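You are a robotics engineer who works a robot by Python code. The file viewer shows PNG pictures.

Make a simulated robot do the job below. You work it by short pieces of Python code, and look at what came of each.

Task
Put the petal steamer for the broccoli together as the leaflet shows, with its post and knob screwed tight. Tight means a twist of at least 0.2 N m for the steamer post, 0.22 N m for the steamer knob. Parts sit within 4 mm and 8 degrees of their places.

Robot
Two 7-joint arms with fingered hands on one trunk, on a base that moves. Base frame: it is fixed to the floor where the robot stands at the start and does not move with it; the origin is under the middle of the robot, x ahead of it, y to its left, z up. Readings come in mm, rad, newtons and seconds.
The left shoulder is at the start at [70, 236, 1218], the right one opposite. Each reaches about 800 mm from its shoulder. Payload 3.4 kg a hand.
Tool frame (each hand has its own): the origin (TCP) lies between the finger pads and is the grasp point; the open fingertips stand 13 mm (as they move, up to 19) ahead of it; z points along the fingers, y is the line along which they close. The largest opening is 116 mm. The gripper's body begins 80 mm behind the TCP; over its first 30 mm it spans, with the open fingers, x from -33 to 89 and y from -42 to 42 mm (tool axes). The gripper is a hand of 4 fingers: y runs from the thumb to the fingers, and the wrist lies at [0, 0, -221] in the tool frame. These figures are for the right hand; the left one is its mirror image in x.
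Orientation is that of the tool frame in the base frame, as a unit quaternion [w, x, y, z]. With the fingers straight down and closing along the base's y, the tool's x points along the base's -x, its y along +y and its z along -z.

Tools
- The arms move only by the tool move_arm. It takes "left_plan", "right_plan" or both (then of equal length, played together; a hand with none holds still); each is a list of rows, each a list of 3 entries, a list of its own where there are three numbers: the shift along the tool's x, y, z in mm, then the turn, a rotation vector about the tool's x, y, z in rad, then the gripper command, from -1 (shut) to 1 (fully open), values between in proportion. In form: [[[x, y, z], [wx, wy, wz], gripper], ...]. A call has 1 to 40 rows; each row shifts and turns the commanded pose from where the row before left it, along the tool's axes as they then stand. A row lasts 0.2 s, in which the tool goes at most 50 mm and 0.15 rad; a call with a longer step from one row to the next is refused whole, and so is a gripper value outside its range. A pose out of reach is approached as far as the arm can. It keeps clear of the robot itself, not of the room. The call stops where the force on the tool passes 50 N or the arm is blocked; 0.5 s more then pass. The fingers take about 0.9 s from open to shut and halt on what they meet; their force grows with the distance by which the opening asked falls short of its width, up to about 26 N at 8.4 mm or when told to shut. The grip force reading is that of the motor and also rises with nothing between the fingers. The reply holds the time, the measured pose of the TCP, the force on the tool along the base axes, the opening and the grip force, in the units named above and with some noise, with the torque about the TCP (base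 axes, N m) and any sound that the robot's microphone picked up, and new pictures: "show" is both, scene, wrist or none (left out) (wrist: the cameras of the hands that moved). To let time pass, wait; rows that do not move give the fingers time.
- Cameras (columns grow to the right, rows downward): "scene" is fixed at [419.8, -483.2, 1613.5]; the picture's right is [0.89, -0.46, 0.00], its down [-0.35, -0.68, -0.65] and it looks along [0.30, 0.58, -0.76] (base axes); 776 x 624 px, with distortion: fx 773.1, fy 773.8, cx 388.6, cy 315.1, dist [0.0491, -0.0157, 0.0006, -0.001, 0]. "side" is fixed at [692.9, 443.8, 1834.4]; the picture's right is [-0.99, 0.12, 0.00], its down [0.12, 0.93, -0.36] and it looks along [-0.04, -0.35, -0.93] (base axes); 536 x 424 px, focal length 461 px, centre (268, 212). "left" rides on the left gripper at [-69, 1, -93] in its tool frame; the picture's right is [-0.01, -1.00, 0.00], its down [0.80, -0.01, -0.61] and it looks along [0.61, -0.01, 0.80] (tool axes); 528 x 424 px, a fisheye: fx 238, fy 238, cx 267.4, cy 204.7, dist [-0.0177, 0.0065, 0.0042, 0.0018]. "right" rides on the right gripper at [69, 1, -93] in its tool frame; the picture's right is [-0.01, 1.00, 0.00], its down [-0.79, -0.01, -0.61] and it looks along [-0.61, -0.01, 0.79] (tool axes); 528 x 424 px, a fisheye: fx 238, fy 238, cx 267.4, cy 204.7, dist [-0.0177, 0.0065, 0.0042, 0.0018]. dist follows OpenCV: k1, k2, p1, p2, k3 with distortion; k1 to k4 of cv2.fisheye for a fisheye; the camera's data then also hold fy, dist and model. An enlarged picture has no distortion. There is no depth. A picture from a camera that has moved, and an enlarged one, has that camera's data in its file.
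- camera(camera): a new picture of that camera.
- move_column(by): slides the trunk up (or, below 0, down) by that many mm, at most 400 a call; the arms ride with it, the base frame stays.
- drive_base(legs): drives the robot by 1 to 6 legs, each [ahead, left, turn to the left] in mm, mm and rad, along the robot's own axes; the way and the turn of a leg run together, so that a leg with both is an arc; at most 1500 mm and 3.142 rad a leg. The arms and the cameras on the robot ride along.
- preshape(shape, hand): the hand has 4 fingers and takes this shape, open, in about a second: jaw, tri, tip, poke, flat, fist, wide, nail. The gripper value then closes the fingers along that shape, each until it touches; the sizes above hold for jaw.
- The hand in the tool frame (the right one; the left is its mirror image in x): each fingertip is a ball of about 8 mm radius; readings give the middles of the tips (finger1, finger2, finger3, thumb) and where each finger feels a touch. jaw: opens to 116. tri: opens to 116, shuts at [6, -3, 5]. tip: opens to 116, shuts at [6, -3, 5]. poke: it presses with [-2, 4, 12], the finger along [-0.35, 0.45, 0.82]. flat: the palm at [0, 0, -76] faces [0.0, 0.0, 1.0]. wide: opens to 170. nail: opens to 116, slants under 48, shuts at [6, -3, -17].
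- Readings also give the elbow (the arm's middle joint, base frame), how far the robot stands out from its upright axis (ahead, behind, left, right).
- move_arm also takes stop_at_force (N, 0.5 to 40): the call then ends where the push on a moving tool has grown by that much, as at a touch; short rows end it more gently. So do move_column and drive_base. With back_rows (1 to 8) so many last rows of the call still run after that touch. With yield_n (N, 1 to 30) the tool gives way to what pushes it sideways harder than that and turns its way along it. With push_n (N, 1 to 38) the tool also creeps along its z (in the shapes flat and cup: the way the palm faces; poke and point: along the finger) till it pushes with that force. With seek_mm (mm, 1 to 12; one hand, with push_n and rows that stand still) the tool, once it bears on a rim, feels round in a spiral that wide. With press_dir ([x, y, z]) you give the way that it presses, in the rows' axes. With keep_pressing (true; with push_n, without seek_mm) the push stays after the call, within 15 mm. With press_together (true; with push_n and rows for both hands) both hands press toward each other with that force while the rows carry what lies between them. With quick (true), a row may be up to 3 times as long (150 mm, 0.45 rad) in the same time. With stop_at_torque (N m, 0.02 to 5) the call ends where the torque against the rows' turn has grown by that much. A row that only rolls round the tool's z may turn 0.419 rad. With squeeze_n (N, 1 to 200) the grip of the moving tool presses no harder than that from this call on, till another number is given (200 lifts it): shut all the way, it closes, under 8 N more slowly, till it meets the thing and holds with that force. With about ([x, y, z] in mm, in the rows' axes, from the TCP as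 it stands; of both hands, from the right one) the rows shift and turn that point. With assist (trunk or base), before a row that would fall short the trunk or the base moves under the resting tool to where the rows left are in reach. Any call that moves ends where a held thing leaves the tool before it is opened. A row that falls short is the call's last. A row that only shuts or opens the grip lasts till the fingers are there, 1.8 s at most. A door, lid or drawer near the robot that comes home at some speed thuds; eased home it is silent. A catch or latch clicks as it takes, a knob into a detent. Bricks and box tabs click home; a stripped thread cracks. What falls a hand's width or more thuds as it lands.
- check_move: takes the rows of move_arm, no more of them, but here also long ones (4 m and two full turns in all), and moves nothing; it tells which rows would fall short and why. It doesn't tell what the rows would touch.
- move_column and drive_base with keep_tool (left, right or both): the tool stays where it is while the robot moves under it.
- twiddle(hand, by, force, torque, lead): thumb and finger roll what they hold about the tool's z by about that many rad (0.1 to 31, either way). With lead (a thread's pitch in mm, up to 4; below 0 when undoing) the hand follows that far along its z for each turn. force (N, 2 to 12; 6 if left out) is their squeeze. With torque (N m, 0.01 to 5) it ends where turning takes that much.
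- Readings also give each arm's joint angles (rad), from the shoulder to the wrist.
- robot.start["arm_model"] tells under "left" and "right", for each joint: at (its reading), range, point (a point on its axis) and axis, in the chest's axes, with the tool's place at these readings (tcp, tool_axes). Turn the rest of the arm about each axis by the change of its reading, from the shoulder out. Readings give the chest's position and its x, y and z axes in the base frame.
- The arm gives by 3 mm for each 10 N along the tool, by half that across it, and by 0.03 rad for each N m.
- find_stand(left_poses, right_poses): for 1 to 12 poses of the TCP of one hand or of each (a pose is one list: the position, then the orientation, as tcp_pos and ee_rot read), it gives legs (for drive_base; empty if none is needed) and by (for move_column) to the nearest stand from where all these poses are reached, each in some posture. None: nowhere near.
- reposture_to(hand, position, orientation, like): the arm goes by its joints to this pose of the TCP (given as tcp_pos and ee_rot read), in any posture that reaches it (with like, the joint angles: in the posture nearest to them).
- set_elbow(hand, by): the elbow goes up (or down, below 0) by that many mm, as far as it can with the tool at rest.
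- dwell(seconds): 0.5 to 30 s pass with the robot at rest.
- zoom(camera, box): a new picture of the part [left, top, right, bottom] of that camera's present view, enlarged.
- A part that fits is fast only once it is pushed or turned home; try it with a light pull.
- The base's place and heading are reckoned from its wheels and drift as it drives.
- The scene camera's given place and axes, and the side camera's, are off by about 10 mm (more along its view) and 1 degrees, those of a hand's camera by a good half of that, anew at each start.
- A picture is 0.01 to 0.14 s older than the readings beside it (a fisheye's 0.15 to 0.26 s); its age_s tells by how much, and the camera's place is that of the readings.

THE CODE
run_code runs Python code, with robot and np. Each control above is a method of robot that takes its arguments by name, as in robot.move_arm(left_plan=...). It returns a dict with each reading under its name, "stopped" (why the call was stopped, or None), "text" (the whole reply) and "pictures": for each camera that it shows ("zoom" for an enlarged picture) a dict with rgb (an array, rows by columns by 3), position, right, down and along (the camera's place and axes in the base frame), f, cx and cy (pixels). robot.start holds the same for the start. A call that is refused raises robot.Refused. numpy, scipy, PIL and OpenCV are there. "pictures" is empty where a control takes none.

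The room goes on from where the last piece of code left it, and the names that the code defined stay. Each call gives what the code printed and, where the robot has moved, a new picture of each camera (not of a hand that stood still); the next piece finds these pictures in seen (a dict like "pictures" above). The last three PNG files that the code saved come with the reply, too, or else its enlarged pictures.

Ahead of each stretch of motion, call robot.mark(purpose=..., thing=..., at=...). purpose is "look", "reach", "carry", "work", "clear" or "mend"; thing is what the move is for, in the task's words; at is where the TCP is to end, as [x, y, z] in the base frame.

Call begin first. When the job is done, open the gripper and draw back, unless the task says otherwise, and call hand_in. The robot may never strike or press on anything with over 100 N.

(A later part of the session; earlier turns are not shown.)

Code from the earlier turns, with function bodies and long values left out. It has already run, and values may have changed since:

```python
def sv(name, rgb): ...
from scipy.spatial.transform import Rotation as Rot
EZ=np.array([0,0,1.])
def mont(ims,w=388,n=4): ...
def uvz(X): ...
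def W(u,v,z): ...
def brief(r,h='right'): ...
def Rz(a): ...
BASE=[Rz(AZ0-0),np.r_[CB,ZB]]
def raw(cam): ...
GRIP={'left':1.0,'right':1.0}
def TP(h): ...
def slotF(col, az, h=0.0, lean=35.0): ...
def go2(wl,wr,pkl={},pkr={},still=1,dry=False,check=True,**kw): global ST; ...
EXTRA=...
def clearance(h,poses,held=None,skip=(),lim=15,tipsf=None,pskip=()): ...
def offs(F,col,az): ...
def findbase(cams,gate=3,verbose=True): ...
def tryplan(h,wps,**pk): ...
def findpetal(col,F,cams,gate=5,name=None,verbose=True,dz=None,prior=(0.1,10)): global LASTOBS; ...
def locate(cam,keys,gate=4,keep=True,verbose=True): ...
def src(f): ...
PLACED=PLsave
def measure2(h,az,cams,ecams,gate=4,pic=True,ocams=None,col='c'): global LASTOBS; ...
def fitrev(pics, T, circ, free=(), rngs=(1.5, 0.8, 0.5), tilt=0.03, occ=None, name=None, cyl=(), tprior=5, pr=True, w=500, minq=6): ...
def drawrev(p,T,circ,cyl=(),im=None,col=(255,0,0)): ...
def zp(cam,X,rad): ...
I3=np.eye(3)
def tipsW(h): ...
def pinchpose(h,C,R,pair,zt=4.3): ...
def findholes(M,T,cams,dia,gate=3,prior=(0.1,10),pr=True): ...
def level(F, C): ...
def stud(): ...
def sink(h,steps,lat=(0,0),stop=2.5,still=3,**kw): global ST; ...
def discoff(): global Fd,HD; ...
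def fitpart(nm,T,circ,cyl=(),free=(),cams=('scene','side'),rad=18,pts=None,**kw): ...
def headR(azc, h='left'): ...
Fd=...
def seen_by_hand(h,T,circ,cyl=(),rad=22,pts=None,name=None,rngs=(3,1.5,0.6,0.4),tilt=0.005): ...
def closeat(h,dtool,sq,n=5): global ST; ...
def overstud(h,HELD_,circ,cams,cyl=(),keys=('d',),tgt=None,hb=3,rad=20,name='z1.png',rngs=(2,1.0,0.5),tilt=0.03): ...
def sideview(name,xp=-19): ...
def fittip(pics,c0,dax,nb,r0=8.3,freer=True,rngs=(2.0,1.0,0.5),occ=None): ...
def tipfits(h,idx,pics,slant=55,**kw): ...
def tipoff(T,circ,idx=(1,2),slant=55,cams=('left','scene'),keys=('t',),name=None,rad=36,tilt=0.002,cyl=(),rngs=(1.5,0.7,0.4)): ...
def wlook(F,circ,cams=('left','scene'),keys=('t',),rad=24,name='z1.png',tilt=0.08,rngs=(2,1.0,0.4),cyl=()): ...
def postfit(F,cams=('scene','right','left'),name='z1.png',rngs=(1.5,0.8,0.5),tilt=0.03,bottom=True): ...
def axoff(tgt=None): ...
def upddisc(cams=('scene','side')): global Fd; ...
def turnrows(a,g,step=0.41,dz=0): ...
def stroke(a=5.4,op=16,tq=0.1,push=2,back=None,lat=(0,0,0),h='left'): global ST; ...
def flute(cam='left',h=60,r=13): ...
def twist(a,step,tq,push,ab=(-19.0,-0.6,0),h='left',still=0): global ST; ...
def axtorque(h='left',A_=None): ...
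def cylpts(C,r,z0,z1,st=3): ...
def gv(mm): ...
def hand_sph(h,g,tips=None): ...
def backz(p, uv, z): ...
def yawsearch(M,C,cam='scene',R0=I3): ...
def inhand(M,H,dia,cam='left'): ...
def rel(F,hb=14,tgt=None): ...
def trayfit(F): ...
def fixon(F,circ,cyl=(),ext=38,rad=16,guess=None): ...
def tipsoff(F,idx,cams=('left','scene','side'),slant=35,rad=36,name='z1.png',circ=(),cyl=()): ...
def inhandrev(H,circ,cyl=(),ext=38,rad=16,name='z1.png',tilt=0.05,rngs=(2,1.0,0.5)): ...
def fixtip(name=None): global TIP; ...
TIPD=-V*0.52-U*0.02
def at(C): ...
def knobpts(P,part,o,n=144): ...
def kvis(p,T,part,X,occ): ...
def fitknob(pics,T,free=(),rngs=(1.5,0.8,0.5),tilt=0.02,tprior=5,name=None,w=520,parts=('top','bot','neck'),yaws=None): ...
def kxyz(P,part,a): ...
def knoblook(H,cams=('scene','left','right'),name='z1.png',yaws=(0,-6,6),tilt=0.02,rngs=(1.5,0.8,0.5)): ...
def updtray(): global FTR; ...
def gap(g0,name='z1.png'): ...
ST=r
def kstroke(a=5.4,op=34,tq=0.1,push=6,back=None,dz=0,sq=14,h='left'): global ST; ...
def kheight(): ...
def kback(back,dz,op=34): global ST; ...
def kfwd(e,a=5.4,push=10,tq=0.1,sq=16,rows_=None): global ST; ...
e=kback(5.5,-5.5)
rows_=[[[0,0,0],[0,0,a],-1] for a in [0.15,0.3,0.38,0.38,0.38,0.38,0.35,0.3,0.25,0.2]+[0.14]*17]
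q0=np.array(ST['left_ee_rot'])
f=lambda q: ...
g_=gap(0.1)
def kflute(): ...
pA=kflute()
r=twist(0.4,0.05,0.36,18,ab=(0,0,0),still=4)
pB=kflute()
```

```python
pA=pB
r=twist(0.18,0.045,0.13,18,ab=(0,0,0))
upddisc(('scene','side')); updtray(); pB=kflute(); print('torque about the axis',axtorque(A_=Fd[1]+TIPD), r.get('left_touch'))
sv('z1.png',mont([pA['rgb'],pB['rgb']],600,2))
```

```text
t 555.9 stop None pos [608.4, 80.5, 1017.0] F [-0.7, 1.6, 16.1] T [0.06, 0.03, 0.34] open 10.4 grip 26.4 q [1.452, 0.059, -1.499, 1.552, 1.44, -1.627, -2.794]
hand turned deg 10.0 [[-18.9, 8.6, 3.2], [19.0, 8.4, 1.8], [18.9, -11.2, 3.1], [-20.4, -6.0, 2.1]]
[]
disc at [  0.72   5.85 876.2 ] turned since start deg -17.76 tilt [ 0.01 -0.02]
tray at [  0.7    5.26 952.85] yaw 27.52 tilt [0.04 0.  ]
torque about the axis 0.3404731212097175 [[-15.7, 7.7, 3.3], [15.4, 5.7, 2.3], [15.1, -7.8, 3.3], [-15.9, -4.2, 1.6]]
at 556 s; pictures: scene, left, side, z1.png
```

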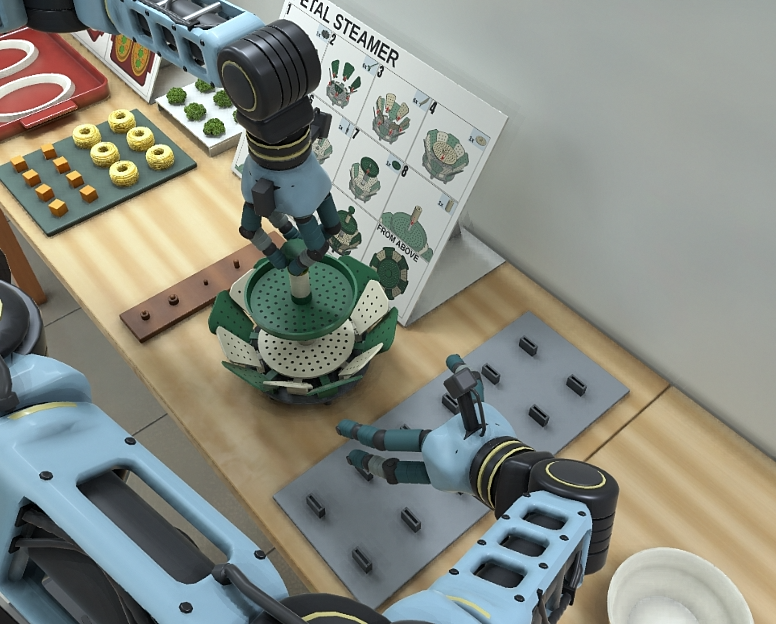

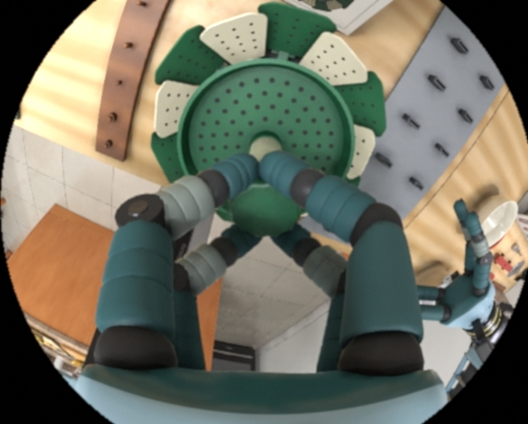

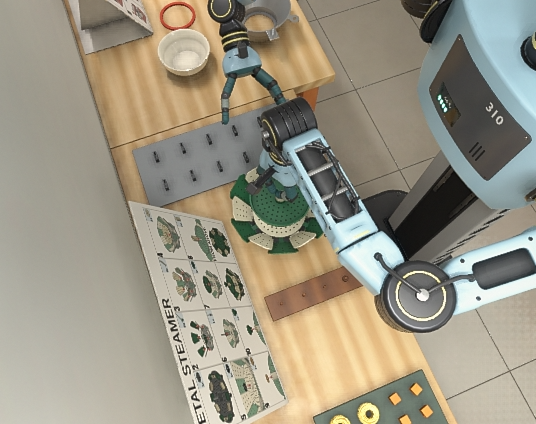

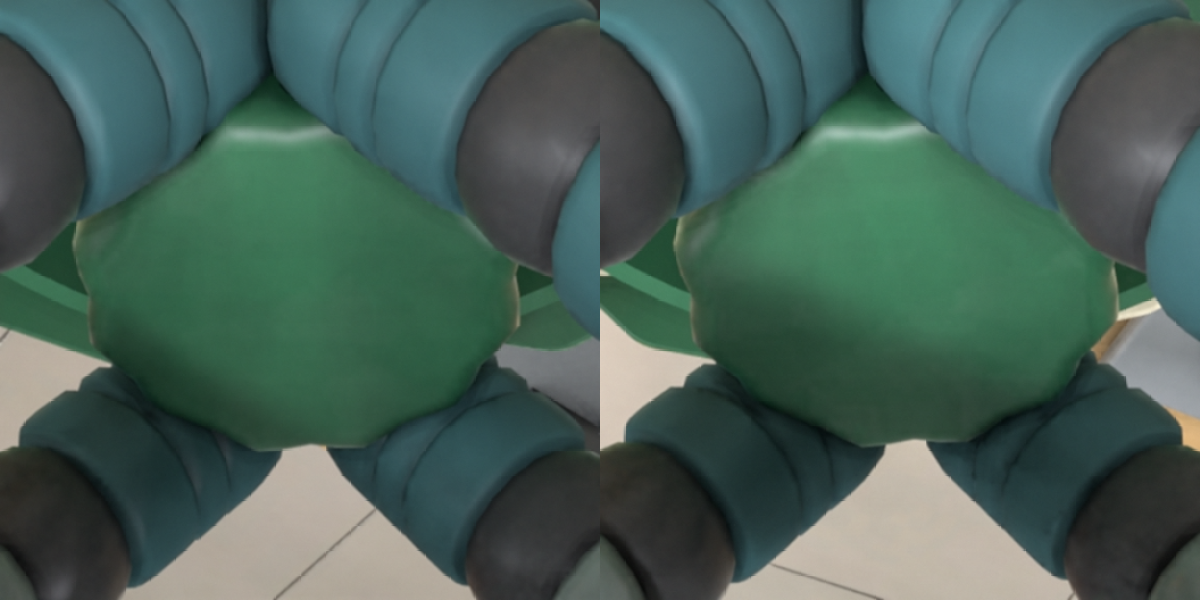

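```python
raw('left'); R0,p0=TP('left')
robot.mark(purpose='clear',thing='steamer knob',at=[float(x) for x in W(-110,200,1090)])
r=robot.move_arm(left_plan=[[[0,0,0],[0,0,-0.025],-1],[[0,0,0],[0,0,0],gv(60)]]); ST=r; GRIP['left']=gv(60); brief(r,'left'); raw('left')
upddisc(('scene','side')); updtray(); g_=gap(0.0,name=None)
Ck=np.r_[(Fd[1]+TIPD)[:2],1020.8]
EXTRA['knob2']=cylpts(Ck,17.3,994,1021)
R0,p0=TP('left'); Rr,pr_=TP('right')
wl=[(p0+EZ*45,R0,gv(90)),(W(-40,80,1090),headR(45),1.0),(W(-110,200,1095),headR(85),1.0)]
wr=[(pr_-Rr[:,2]*80+EZ*20,Rr,1.0)]
ok,t,poses=tryplan('left',wl); print(ok,t,len(poses)); out=clearance('left',poses,lim=30)
ok,t,poses=tryplan('right',wr); print(ok,t,len(poses),uvz(wr[0][0]))
sv('z1.png',zp('right',[Ck-EZ*20,Ck-EZ*170],60)['rgb'])
```

```text
t 557.5 stop None pos [611.2, 79.0, 1010.4] F [-0.5, -0.7, 0.3] T [-0.02, -0.03, -0.02] open 61.1 grip 0.1 q [1.442, 0.059, -1.508, 1.552, 1.431, -1.616, -2.78]
disc at [  0.73   5.85 876.2 ] turned since start deg -17.76 tilt [ 0.01 -0.04]
tray at [  0.69   5.27 952.85] yaw 27.42 tilt [ 0.04 -0.  ]
gap -0.00
True every row is in reach 11
left clearances {('hand', 'knob2'): (21.5, 1)}
True every row is in reach 4 [ -24.91  -273.463 1021.1  ]
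at 557 s; pictures: scene, left, side, z1.png
```

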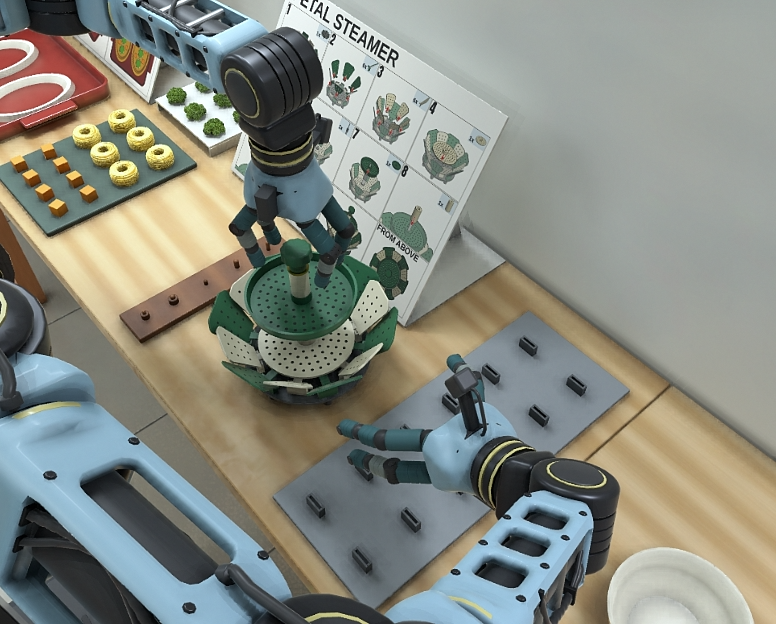

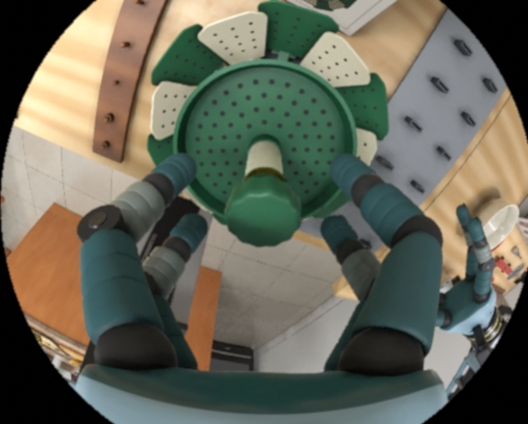

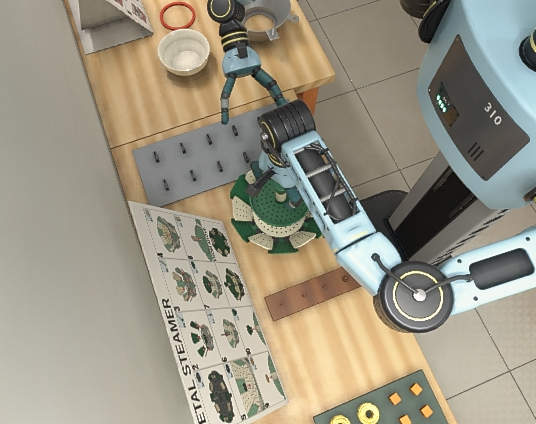

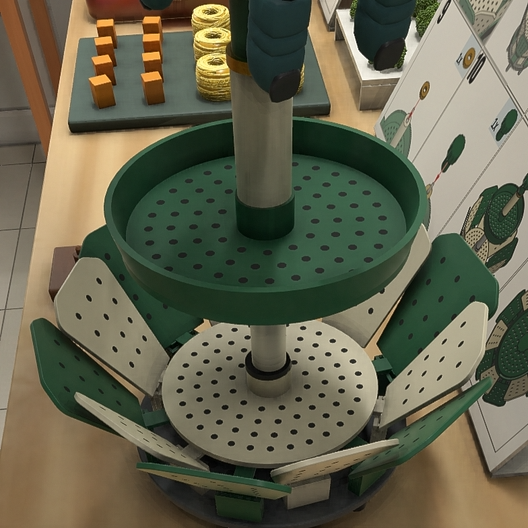

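```python
def gv(mm): return float(np.clip(mm/58-1,-1,1))
r=go2(wl,wr,still=3)
for c in ('scene','side','left','right'): raw(c)
upddisc(('scene','side')); updtray()
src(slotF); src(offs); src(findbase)
print(uvz(BASE[1]).round(2), np.degrees(np.arctan2(BASE[0][1,0],BASE[0][0,0])))
Cc=np.r_[(Fd[1]+TIPD)[:2],920]
sv('z1.png',mont([zp(c,[Cc-EZ*70,Cc+EZ*70],115)['rgb'] for c in ('scene','side')],780,2))
```

```text
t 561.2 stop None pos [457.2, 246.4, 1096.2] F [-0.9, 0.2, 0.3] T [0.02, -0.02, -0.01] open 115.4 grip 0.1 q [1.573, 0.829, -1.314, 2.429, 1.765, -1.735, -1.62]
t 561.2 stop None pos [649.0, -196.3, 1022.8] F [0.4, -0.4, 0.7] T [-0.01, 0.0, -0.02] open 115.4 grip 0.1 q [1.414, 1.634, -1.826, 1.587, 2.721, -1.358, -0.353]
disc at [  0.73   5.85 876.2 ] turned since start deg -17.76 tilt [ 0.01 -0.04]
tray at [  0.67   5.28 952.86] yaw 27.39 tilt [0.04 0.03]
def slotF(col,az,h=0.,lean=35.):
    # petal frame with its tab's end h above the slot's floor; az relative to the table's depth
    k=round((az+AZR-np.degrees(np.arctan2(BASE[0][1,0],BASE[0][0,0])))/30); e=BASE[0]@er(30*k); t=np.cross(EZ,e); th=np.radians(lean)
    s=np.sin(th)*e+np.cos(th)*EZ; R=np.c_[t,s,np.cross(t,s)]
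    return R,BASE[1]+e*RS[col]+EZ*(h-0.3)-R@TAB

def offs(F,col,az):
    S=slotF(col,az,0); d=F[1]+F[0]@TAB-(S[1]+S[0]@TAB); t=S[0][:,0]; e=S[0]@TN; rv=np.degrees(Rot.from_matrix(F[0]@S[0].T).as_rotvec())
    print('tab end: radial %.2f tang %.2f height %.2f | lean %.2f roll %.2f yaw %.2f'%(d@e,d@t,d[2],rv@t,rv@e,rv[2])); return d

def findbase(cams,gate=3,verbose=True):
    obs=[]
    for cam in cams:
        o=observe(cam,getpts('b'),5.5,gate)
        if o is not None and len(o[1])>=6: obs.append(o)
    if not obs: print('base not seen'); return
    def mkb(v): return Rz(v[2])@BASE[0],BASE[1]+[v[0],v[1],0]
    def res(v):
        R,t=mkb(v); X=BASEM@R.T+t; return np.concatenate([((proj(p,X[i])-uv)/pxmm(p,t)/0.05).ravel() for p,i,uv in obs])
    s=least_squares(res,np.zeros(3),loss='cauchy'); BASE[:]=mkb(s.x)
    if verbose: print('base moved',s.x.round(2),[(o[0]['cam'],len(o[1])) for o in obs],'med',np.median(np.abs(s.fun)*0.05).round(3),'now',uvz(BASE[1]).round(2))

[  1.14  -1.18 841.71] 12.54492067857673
at 561 s; pictures: scene, right, left, side, z1.png
```

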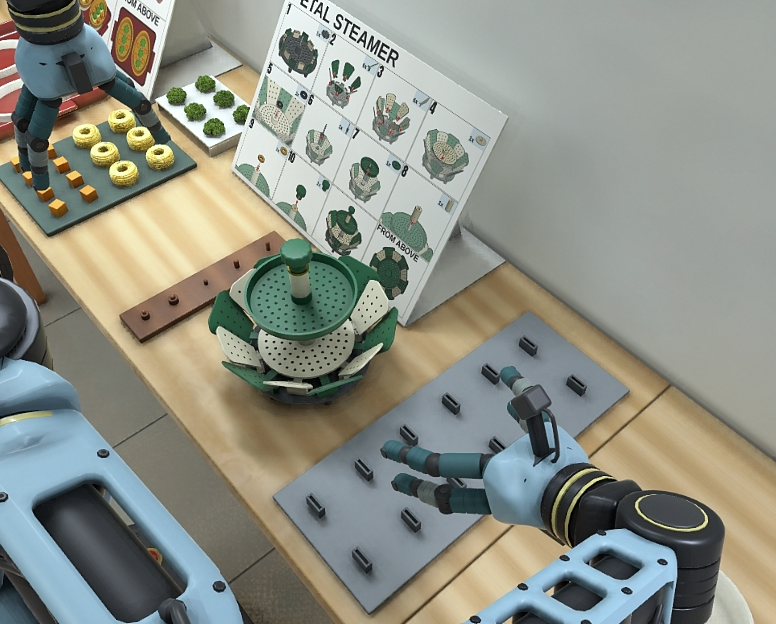

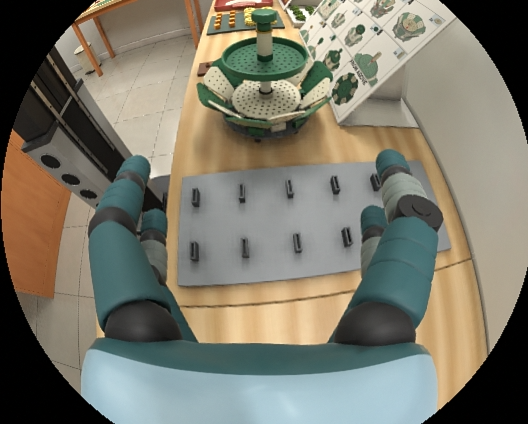

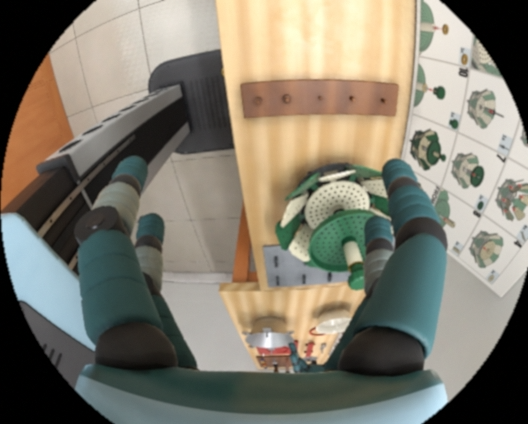

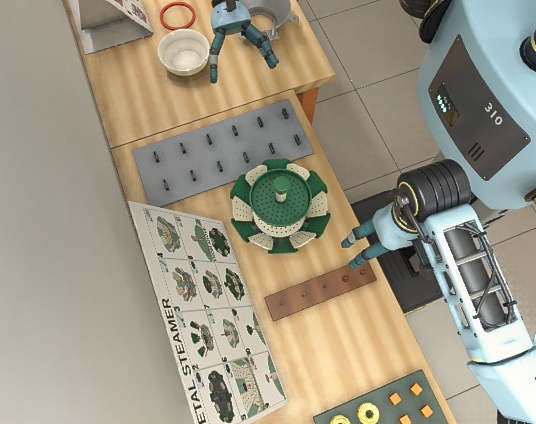

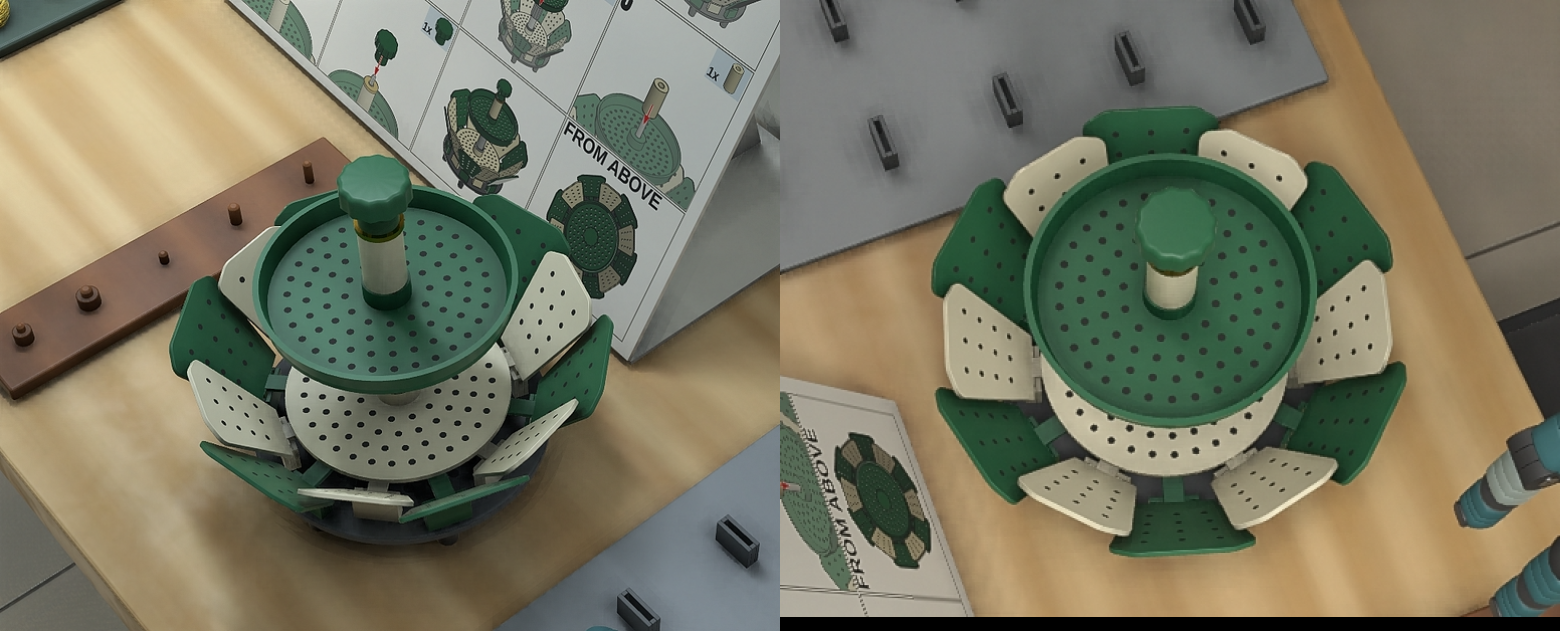

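```python
B0=(BASE[0].copy(),BASE[1].copy()); dy=-17.3
BASE[:]=(Rz(dy)@B0[0],np.r_[(Fd[1]+TIPD)[:2],B0[1][2]])
for c in ('left','right'):
    try: locate(c,['d','t'],4,keep=False)
    except Exception as e: print('no fix',c)
for (col,az) in sorted(PLACED,key=lambda k:k[1]):
    S=slotF(col,az+dy,0,36.8)
    F=findpetal(col,S,('side','scene','left','right'),gate=3,verbose=False,prior=(0.03,1.5))
    if F is None: print(col,az,'not seen'); continue
    print(col,az,[(o[0]['cam'][:2],len(o[1])) for o in LASTOBS],end=' '); offs(F,col,az+dy)
Ck=np.r_[(Fd[1]+TIPD)[:2],1020.8]
Fk,_=fitknob([zp(c,[Ck,Ck-EZ*27],24) for c in ('scene','side','right')],(I3,Ck),tilt=0.02,yaws=[0,6,12,18,24],rngs=(1.0,0.6,0.4),parts=('top','bot'))
print('axis',uvz(Ck).round(2))
sv('z1.png',mont([zp('right',[Ck+EZ*5,Ck-EZ*200],50)['rgb'],zp('right',[Ck-EZ*20,Ck-EZ*40],30)['rgb']],760,2))
```

```text
locate left {'d': 52, 't': 54} med 0.028 max 0.93 rot [ 0.2 -0.8 -1.2] shift [-0.93 -0.52 -0.09] at pts [1.22 0.47 0.3 ]
locate right {'d': 73, 't': 67} med 0.043 max 0.73 rot [2.4 1.4 0.8] shift [ 0.26  0.21 -1.05] at pts [-0.83 -0.85  0.26]
g -152 [('si', 7), ('le', 10), ('ri', 5)] tab end: radial -0.32 tang 0.94 height -0.28 | lean 1.87 roll -0.01 yaw 0.34
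c -122 [('si', 3), ('le', 10)] tab end: radial -0.42 tang 0.85 height -0.16 | lean 1.91 roll -0.27 yaw 0.41
g -92 [('si', 3)] tab end: radial -0.23 tang 0.74 height -0.15 | lean 1.76 roll -0.43 yaw 0.49
c -62 [('si', 5)] tab end: radial 1.26 tang 0.54 height -0.86 | lean 0.23 roll 0.07 yaw 0.79
g -32 [('si', 11), ('sc', 9)] tab end: radial -0.23 tang 0.90 height -0.33 | lean 1.80 roll -0.03 yaw 0.65
c -2 [('si', 12), ('sc', 12), ('ri', 12)] tab end: radial -0.29 tang 0.96 height -0.29 | lean 1.83 roll -0.03 yaw 0.66
g 28 [('si', 9), ('sc', 3), ('le', 4), ('ri', 6)] tab end: radial -0.48 tang 0.72 height -0.21 | lean 2.02 roll -0.01 yaw 0.48
c 58 [('si', 12), ('le', 8)] tab end: radial -0.59 tang 0.85 height -0.34 | lean 2.01 roll -0.09 yaw 0.68
g 88 [('si', 12), ('le', 7)] tab end: radial -0.34 tang 0.68 height -0.28 | lean 1.89 roll 0.06 yaw 0.74
c 118 [('si', 12)] tab end: radial -0.29 tang 0.55 height -0.04 | lean 1.93 roll -0.04 yaw 0.65
g 148 [('si', 9), ('sc', 9)] tab end: radial -0.38 tang 1.23 height -0.34 | lean 1.96 roll -0.09 yaw 0.41
c 178 [('si', 12), ('sc', 12), ('le', 12), ('ri', 12)] tab end: radial -0.37 tang 1.15 height -0.30 | lean 1.85 roll -0.01 yaw 0.64
knob 217 of 326 of 376 med 0.10 at [   0.71    5.49 1020.44] tilt [-0.3  0.1] {}
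axis [   0.71    5.33 1020.8 ]
at 561 s; pictures: z1.png
```

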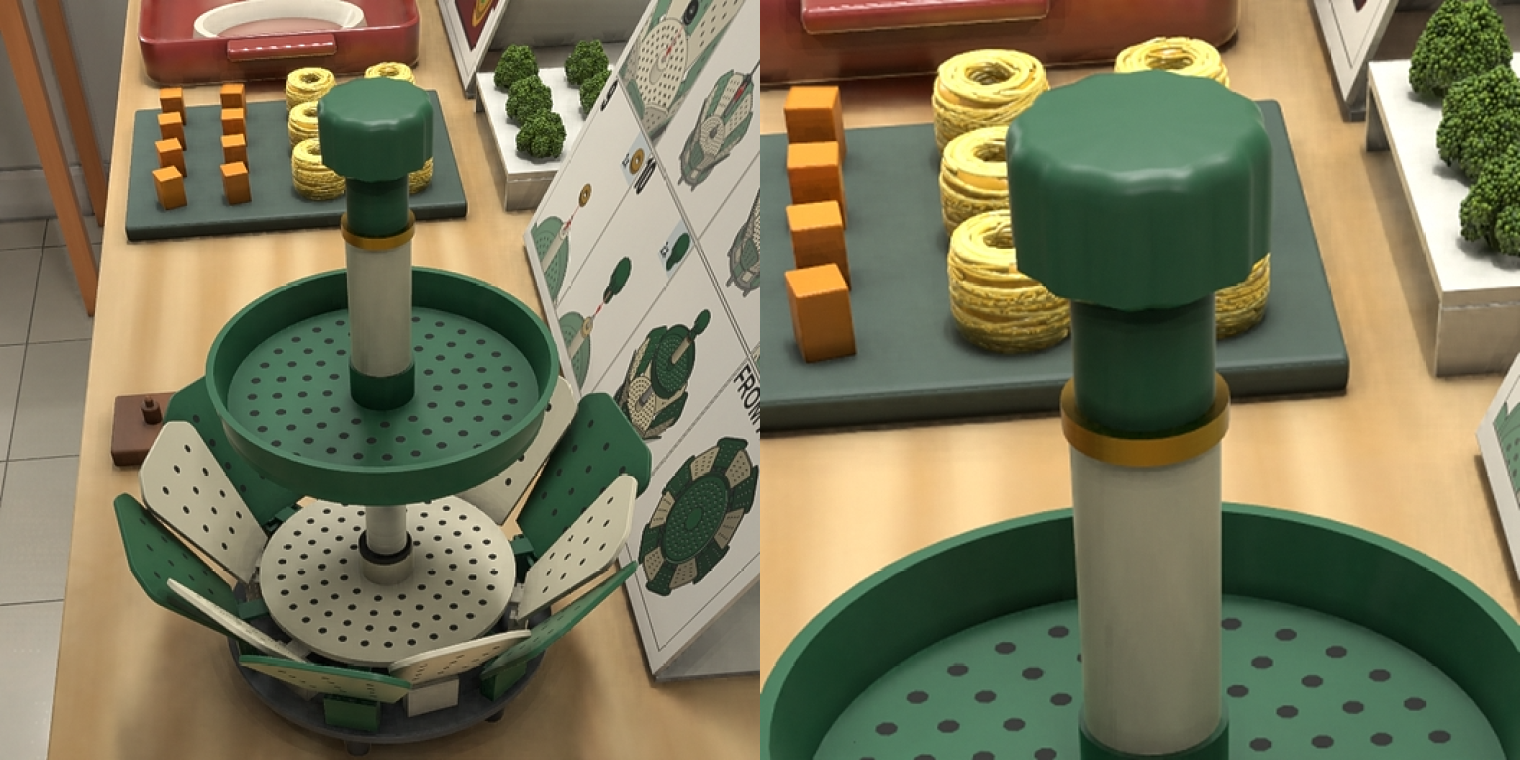

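Request:
hand_in()

```text
Handed in.
```

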